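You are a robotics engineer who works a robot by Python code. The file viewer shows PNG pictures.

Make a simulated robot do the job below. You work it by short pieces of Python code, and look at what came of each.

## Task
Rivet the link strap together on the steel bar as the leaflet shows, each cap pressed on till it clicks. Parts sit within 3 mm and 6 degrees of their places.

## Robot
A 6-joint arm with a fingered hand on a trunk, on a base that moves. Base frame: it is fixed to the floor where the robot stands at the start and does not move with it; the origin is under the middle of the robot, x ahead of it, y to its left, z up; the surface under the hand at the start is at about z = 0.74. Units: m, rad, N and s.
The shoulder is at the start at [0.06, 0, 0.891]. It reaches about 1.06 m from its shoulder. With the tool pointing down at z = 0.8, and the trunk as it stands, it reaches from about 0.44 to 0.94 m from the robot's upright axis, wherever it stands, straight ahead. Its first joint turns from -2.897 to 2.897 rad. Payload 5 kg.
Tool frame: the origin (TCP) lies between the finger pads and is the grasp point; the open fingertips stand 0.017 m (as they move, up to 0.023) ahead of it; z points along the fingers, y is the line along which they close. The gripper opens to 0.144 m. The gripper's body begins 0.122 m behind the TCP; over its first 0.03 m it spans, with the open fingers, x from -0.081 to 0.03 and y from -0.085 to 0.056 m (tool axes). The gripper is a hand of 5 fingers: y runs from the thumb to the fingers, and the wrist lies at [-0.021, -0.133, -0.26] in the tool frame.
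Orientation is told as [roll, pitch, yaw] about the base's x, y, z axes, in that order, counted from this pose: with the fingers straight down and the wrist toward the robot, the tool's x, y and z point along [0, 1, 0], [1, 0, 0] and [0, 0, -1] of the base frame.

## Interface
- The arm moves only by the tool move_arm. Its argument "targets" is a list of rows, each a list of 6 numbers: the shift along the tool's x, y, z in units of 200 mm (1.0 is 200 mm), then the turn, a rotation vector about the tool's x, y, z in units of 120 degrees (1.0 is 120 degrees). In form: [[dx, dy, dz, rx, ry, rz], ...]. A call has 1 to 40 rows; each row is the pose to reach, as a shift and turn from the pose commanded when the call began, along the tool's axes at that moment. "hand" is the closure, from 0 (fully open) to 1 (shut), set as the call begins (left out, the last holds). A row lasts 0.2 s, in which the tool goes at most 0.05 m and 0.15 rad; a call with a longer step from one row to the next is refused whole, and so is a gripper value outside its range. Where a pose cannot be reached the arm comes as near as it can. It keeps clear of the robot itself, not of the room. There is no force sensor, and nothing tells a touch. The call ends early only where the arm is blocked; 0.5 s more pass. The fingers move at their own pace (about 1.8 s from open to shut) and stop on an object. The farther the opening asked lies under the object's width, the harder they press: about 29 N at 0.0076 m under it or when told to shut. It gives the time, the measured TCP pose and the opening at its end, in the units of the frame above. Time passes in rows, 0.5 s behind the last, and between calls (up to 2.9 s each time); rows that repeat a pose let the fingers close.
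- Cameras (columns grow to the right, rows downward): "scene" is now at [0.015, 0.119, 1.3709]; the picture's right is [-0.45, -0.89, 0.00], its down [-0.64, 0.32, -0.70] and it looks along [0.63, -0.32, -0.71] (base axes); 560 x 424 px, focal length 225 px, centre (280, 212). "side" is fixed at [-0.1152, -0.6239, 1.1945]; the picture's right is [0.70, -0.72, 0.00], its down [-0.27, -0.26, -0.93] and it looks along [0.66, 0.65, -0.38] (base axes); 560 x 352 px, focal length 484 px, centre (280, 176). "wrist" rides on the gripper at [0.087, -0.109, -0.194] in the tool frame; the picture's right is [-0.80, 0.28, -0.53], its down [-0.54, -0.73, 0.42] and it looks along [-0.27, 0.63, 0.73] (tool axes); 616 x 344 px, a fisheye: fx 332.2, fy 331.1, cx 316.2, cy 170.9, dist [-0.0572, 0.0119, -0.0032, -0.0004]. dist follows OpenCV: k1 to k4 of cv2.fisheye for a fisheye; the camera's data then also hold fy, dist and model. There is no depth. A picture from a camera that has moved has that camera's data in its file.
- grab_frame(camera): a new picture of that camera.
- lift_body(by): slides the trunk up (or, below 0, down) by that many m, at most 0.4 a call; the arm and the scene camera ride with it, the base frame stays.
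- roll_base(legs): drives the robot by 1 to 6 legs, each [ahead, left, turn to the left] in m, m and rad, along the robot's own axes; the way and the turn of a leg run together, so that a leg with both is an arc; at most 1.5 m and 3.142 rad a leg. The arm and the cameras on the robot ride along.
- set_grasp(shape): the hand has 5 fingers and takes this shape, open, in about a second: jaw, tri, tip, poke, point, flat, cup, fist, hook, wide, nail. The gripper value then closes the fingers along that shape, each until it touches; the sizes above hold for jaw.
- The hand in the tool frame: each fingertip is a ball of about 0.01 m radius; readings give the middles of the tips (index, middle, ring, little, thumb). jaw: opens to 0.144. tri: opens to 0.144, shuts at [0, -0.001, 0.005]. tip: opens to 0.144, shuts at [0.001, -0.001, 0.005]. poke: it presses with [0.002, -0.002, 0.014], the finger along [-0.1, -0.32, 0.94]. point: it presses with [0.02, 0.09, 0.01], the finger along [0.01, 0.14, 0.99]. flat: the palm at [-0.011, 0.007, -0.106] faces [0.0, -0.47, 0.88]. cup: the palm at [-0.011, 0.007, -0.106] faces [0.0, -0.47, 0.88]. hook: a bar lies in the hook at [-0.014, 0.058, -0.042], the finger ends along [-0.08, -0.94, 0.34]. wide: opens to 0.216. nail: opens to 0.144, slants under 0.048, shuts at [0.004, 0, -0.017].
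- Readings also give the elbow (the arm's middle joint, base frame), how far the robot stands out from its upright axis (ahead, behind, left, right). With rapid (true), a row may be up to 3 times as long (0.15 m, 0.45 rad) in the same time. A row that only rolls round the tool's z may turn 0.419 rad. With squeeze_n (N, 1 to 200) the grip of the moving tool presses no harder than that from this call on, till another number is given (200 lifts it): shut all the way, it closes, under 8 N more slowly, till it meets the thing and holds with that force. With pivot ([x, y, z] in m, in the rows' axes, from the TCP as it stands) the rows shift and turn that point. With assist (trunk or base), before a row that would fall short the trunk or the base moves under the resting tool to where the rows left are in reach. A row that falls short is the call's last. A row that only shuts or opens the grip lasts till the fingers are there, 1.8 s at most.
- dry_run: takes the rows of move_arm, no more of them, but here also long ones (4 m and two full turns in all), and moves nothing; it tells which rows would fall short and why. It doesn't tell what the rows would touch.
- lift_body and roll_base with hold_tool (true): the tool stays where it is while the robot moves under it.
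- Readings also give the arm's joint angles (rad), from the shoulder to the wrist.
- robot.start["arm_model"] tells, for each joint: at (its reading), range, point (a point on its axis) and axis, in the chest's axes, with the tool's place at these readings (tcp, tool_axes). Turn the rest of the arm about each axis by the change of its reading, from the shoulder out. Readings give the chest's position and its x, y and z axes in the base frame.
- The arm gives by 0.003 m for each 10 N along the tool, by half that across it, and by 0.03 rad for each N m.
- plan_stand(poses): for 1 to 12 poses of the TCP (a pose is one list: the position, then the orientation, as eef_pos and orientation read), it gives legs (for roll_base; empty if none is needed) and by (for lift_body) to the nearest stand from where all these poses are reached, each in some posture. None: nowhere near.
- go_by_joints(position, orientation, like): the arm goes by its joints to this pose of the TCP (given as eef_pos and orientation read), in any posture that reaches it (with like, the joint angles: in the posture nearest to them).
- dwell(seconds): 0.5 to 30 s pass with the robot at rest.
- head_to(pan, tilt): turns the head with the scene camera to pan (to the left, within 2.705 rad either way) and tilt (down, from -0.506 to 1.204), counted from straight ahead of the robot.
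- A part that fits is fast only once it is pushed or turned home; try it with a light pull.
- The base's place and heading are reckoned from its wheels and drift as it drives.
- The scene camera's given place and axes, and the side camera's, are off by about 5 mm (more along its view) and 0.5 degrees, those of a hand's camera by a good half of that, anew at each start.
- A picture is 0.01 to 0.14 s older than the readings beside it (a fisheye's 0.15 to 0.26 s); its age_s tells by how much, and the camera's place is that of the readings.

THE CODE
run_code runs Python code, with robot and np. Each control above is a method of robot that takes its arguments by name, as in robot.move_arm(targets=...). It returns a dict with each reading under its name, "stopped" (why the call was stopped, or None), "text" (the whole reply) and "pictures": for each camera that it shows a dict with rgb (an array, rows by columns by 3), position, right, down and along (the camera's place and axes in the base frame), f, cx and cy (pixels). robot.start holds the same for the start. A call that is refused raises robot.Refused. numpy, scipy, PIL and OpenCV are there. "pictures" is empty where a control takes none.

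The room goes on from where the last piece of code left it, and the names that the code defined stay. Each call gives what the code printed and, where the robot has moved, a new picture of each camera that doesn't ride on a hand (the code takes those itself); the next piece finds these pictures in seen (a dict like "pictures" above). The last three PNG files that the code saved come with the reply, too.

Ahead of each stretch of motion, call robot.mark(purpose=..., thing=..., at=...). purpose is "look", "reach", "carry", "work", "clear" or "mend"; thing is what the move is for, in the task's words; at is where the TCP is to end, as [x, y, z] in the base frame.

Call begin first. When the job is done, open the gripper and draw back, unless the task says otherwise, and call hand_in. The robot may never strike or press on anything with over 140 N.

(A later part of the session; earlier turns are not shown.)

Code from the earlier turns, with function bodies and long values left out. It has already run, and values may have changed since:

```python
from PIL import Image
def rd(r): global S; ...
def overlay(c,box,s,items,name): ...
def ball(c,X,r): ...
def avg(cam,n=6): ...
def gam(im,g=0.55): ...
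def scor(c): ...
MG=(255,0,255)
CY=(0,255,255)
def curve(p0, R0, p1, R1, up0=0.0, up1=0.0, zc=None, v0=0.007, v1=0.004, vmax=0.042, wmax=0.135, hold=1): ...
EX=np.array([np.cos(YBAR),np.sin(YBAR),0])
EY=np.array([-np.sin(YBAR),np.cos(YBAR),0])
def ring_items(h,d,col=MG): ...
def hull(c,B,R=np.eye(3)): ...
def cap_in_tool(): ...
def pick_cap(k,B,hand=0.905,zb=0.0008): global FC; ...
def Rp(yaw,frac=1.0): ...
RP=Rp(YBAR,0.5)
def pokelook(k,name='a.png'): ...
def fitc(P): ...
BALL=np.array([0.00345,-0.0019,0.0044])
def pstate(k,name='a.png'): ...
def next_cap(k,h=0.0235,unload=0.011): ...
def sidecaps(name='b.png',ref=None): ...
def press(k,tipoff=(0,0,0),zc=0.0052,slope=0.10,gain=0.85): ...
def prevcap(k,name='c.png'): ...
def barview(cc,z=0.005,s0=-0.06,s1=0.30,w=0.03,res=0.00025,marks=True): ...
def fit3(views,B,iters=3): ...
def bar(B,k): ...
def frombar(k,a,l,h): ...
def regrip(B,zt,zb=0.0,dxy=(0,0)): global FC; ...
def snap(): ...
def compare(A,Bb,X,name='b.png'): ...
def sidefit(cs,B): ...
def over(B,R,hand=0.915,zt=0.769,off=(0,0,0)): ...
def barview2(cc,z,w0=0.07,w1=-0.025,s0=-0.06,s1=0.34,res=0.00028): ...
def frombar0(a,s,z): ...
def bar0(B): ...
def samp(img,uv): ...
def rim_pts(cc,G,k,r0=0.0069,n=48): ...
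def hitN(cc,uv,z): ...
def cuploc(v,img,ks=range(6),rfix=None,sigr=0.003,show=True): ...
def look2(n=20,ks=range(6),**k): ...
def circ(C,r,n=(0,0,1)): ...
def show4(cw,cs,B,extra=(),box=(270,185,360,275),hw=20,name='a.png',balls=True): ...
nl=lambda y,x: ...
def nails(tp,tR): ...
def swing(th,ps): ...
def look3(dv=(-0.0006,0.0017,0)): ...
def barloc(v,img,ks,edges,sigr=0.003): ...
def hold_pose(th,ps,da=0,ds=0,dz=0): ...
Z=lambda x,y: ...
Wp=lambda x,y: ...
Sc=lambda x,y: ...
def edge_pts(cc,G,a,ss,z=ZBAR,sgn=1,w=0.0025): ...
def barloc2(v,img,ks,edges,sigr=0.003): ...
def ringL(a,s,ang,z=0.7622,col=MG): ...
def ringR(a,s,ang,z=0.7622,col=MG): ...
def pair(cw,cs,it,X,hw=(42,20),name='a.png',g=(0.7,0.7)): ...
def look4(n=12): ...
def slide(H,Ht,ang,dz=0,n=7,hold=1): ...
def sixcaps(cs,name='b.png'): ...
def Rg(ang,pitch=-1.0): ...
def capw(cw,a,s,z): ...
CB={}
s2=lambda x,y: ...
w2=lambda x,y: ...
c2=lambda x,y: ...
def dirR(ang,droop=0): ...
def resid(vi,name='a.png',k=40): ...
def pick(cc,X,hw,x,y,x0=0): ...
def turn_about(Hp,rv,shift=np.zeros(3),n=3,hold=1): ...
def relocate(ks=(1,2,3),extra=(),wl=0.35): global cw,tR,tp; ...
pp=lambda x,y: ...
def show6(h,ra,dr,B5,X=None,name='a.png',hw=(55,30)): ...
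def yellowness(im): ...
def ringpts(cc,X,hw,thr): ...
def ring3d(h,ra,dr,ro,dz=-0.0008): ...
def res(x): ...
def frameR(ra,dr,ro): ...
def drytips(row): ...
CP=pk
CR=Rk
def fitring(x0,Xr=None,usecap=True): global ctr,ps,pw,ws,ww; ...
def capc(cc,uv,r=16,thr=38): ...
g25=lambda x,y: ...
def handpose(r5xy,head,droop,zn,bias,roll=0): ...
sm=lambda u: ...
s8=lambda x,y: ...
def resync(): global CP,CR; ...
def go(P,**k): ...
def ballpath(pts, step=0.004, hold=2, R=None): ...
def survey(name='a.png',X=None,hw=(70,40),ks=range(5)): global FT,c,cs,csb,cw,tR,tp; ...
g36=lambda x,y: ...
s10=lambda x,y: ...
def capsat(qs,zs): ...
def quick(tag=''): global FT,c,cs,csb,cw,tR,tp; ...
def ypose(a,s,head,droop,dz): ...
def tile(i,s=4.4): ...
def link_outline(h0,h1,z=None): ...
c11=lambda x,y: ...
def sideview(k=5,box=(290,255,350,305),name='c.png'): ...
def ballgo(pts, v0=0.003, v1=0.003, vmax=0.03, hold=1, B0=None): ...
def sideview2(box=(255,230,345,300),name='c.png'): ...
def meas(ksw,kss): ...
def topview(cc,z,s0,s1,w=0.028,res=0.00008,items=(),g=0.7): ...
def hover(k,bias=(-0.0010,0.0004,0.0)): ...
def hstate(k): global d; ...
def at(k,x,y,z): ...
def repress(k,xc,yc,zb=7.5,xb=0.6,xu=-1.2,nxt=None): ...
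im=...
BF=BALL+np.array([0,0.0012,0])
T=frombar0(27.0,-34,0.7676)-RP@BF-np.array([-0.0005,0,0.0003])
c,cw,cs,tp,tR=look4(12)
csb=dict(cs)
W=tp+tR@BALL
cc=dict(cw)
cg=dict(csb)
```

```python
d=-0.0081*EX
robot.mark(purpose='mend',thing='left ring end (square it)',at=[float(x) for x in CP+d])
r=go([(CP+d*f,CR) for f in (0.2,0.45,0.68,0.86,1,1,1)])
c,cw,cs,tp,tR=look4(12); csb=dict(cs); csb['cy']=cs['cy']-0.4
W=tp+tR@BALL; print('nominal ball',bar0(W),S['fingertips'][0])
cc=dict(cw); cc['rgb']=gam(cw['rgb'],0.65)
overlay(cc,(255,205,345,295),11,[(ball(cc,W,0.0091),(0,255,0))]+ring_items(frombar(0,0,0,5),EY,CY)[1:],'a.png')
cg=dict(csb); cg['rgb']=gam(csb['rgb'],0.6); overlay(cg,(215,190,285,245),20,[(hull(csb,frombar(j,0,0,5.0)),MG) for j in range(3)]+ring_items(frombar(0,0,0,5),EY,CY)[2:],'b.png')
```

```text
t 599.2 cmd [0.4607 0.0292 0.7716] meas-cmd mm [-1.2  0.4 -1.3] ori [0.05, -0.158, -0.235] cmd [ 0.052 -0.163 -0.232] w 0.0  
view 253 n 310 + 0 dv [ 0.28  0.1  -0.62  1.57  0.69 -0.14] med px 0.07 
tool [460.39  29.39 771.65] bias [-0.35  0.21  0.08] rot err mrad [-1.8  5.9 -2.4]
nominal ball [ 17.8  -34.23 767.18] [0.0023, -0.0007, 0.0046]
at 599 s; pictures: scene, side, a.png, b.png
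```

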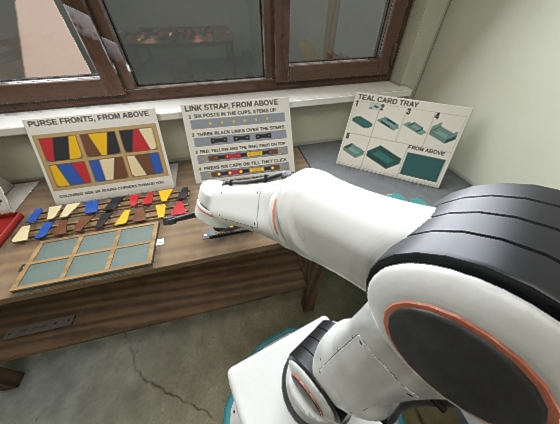

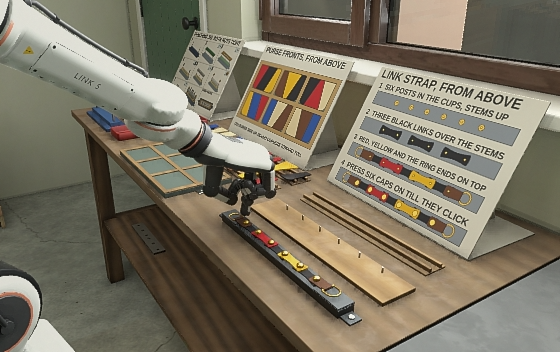

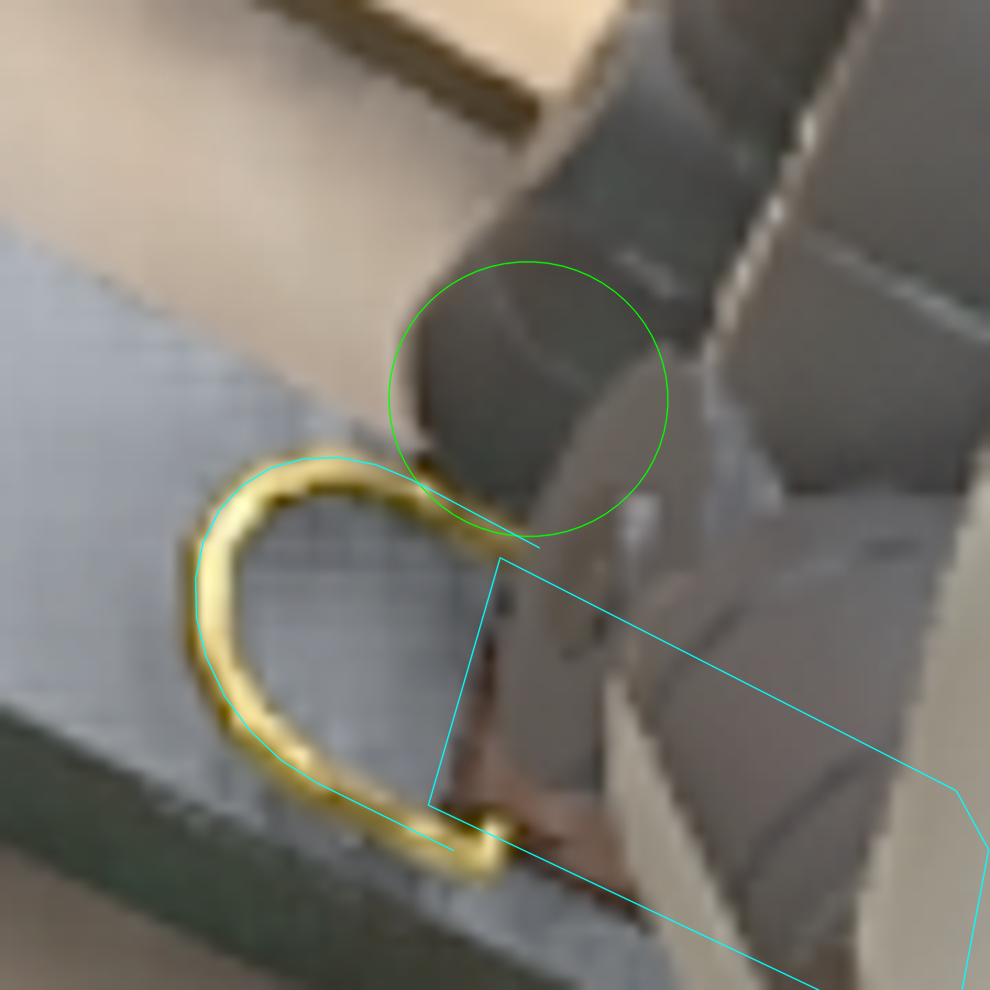

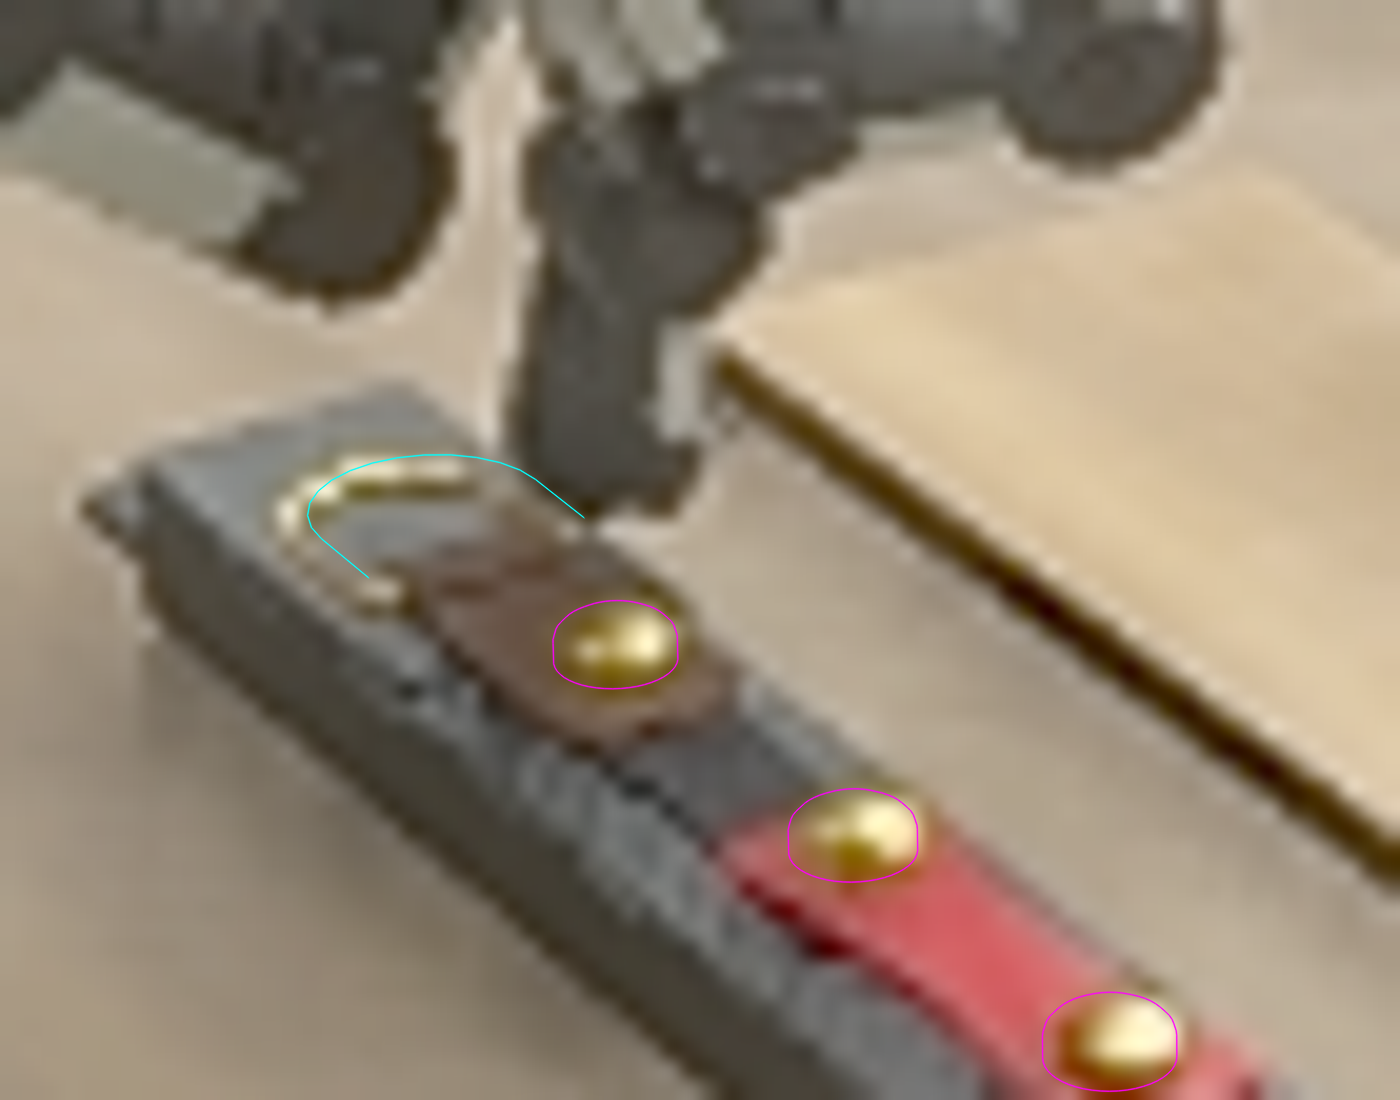

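```python
T=CP+np.array([-0.03,-0.03,0.14]); R1=Rg(0,0)
robot.mark(purpose='clear',thing='link strap',at=[float(x) for x in T])
a=CP+0.002*EX+[0,0,0.004]
r=go([(a,CR)]+curve(a,CR,T,R1,up0=0.025,up1=0.0,v0=0.008,v1=0.01,hold=0),hand=0.0)
if r is not None:
    r=rd(robot.set_grasp(shape='jaw')); print(r['width'],r['eef_pos'],r['stopped'])
cs=scor(avg('side',24)); csb=dict(cs); csb['cy']=cs['cy']-0.4
cg=dict(csb); cg['rgb']=gam(csb['rgb'],0.6)
overlay(cg,(215,200,365,325),10,[(hull(csb,frombar(j,0,0,5.0)),MG) for j in range(6)]+ring_items(frombar(5,0,0,5.0),-EY,CY)[2:]+ring_items(frombar(0,0,0,5.0),EY,CY)[2:],'a.png')
sixcaps(csb,'b.png')
meas([],range(6))
w=avg('wrist',8); Image.fromarray(gam(w['rgb'],0.7)).resize((1540,860),Image.BICUBIC).save('c.png')
```

```text
t 601.1 cmd [ 0.4307 -0.0008  0.9116] meas-cmd mm [-0.5  0.4  2.6] ori [0.001, 0.004, -0.233] cmd [ 0.     0.    -0.228] w 0.0  
0.1317 [0.4303, -0.0004, 0.9138] None
0.7609 s1 [ 3.14 -4.75] | s2 [-0.25 46.79] | s3 [ 0.9  88.94] | s4 [ -0.15 135.15] | s5 [  0.51 179.91] | s6 [  0.54 225.19]
0.7627 s1 [ 1.89 -1.69] | s2 [ 2.27 42.76] | s3 [-0.49 90.72] | s4 [ -1.39 135.31] | s5 [  0.97 178.35] | s6 [ -1.11 227.26]
at 608 s; pictures: scene, side, a.png, b.png, c.png
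```

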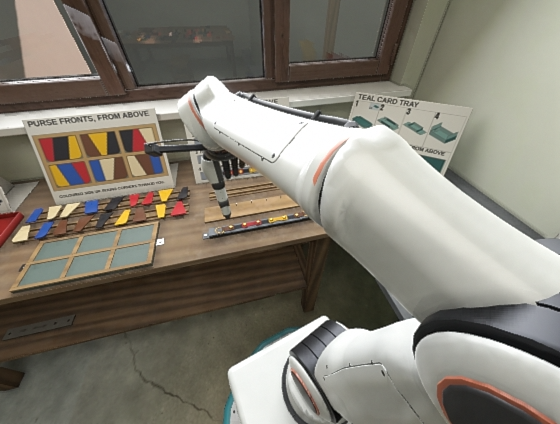

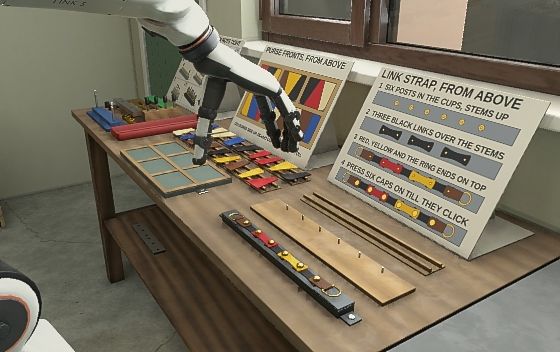

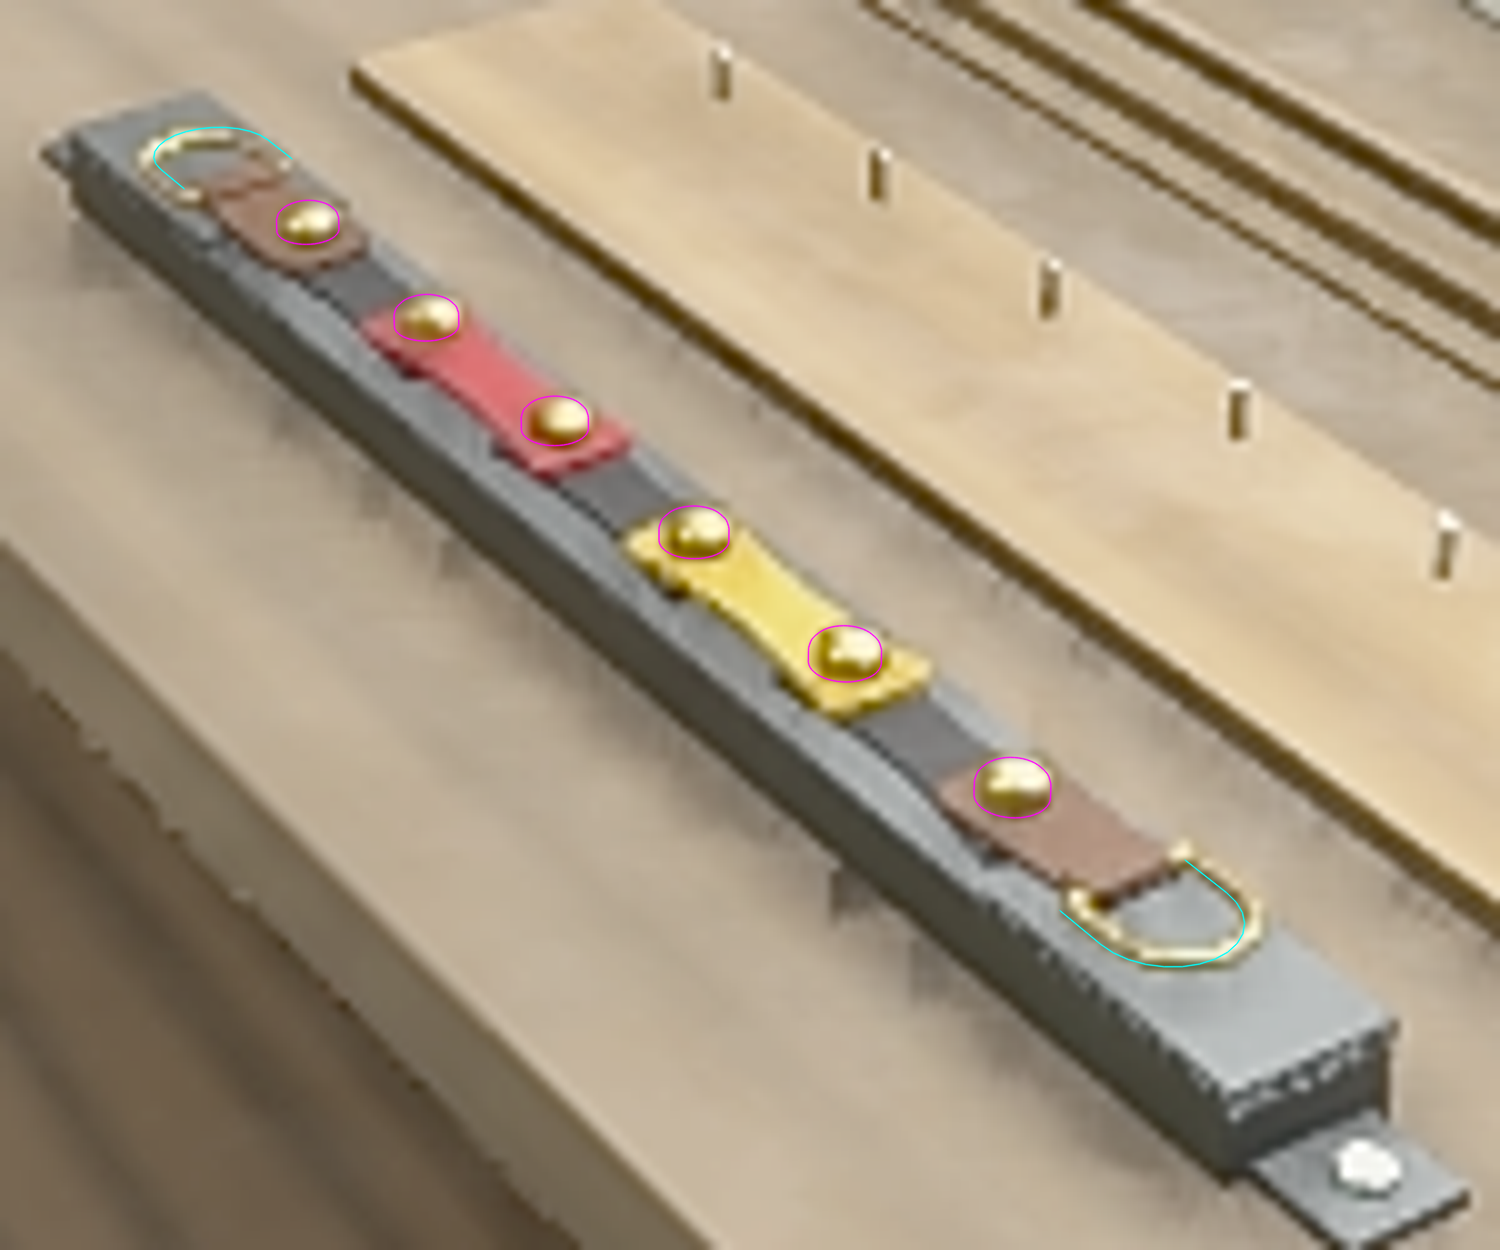

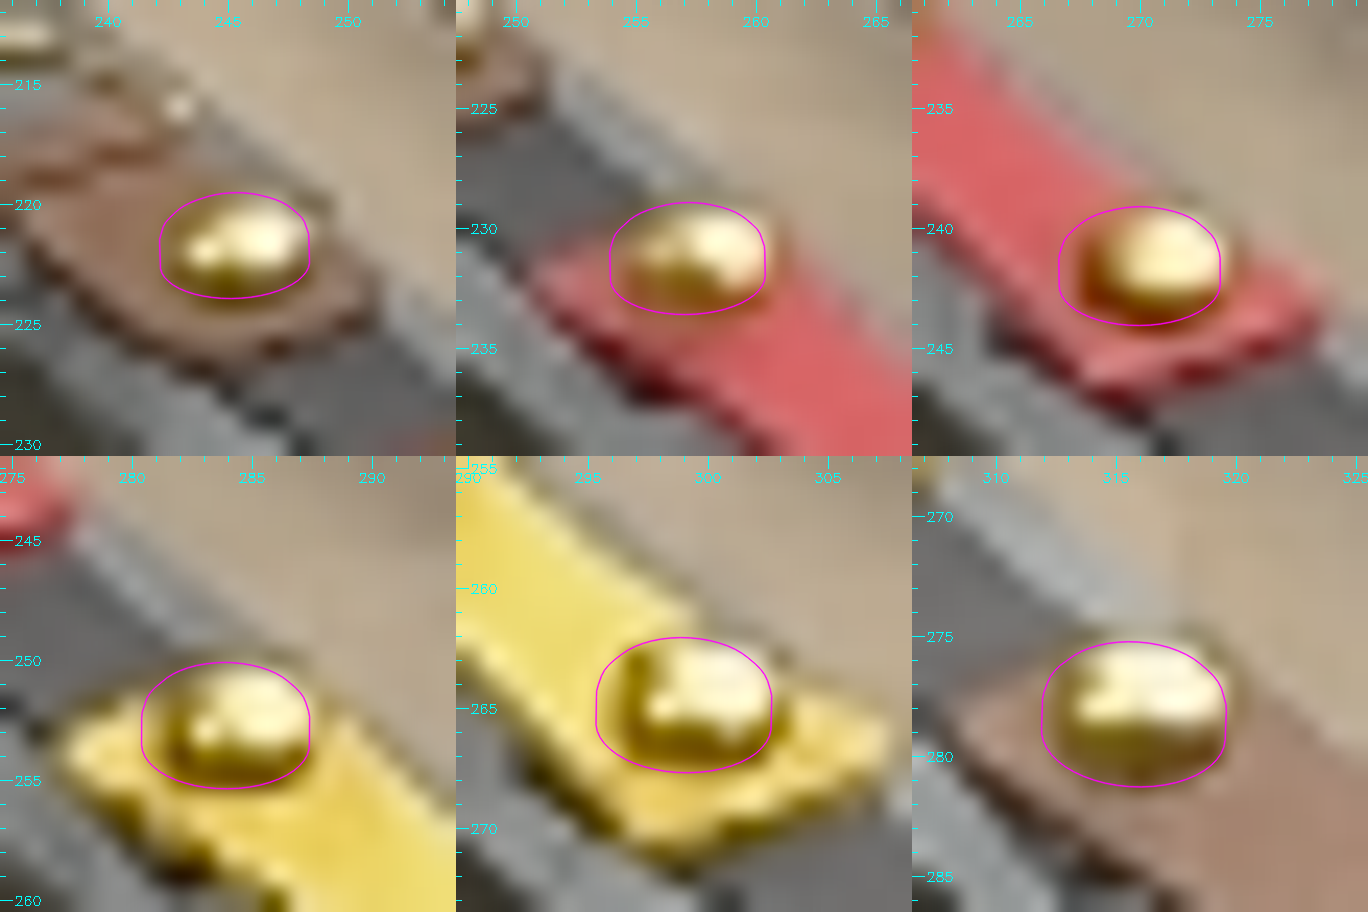

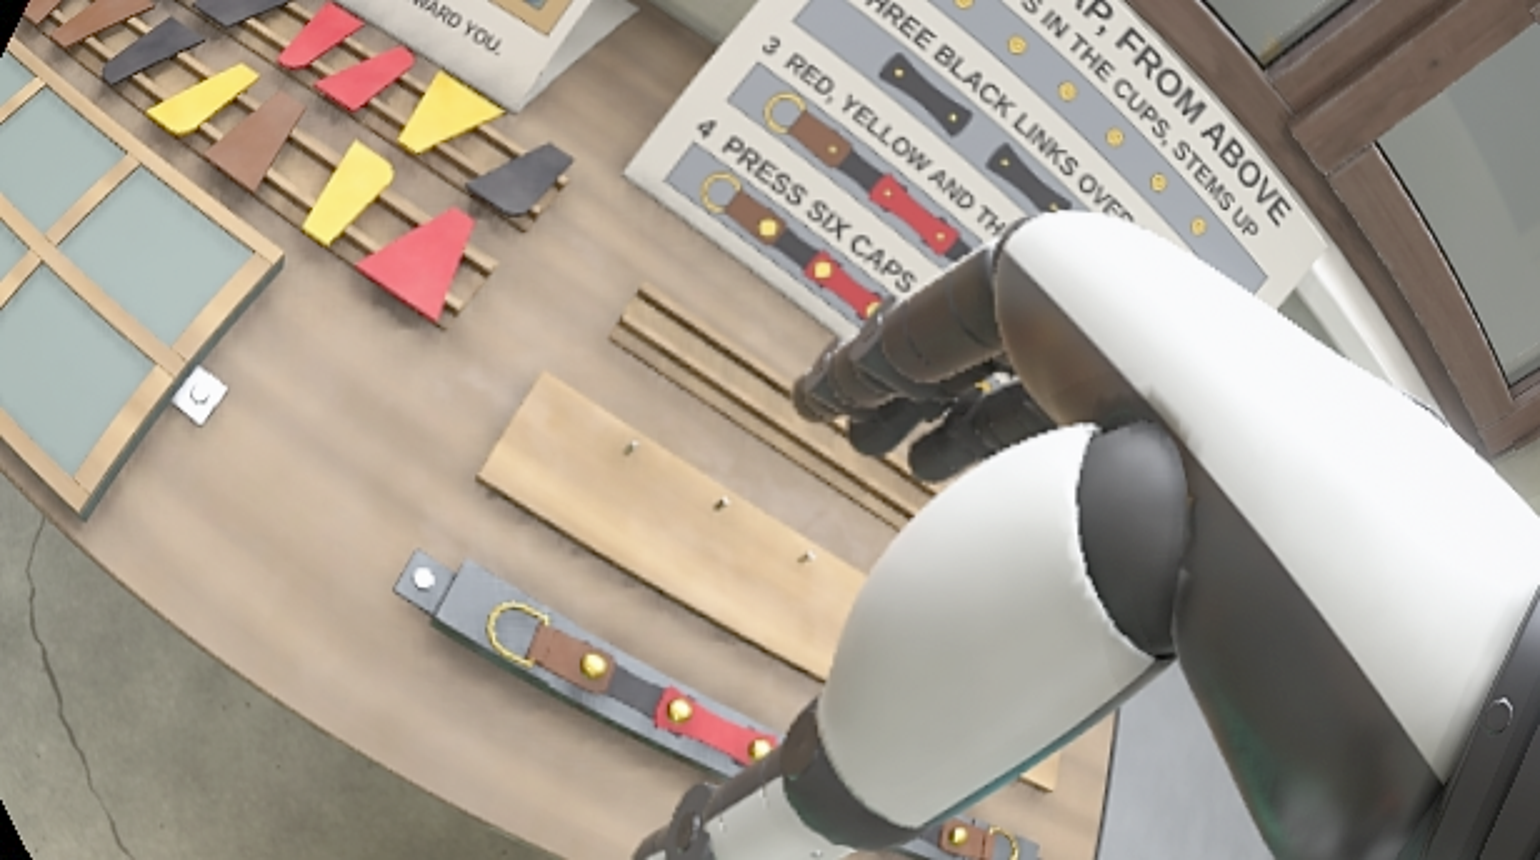

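```python
c,cw,cs,tp,tR=look4(12)
for k in range(6): CB[k]=frombar(k,0,0,5)
meas([0,1],[])
im=topview(cw,0.7609,-0.07,0.10,res=0.00012,items=ring_items(frombar(0,0,0,5),EY,CY)+[(link_outline(frombar(1,0,0,5),frombar(2,0,0,5)),CY)])
Image.fromarray(im).save('a.png')
s0=robot.start['pictures']['side']['rgb']; s1=cs['rgb']
Image.fromarray(np.vstack([s0,s1])).resize((1232,1549),Image.BICUBIC).save('b.png')
```

```text
view 254 n 380 + 0 dv [-0.73 -0.33  0.66 -0.76 -0.08 -1.19] med px 0.09 
tool [429.24  -0.86 913.48] bias [-1.5  -0.04  1.91] rot err mrad [ 0.6  5.6 -5.2]
0.7609 w1 [-0.05 -0.02] n37 e0.42 | w2 [ 0.31 45.96] n34 e0.36
0.7627 w1 [-0.72 -0.55] n37 e0.45 | w2 [-0.22 45.47] n33 e0.26
at 616 s; pictures: a.png, b.png
```

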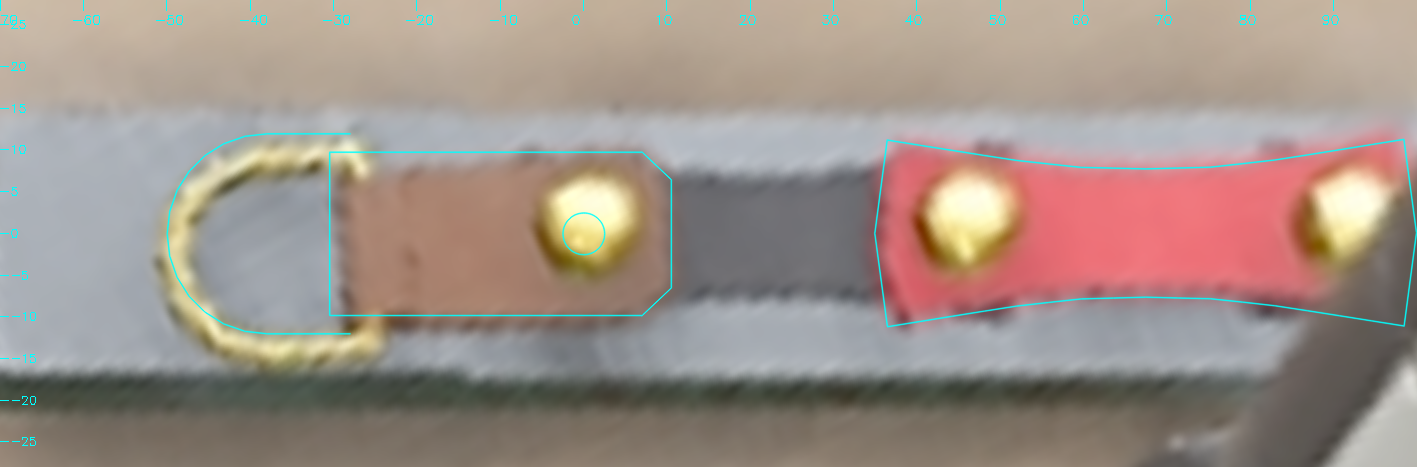

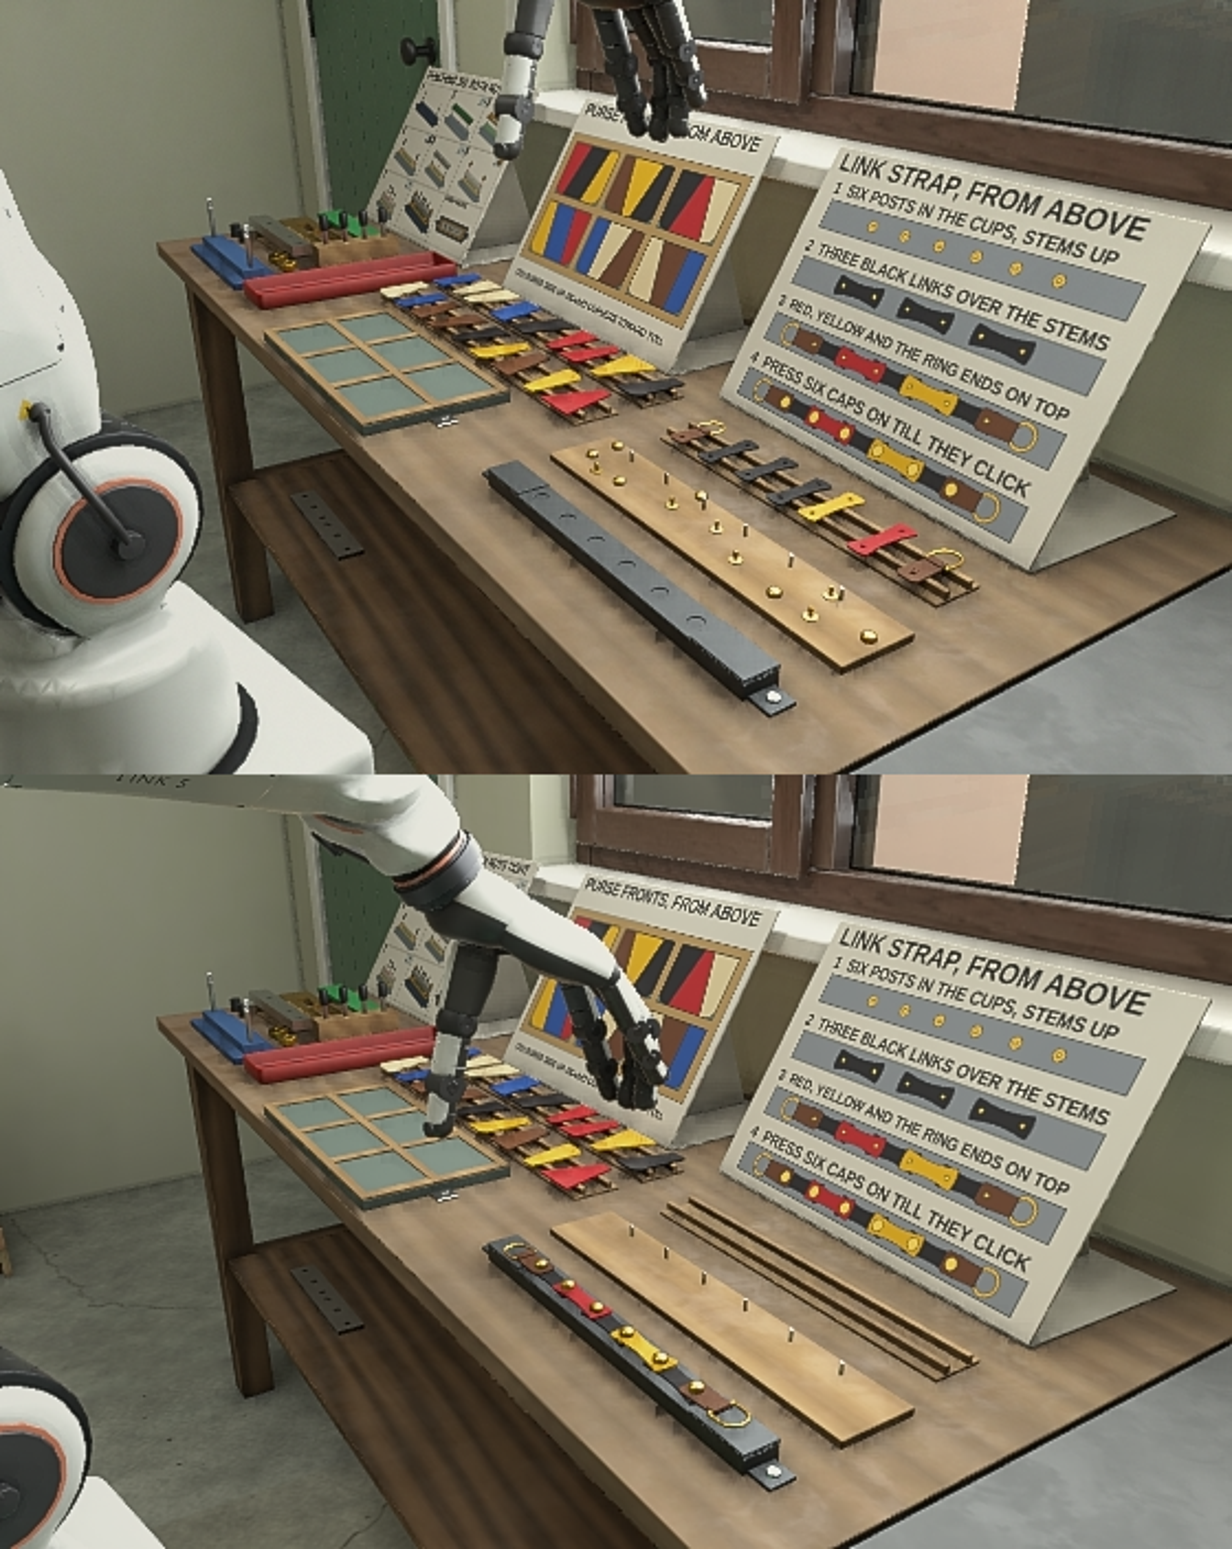

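Request:
hand_in()

```text
Handed in.
```

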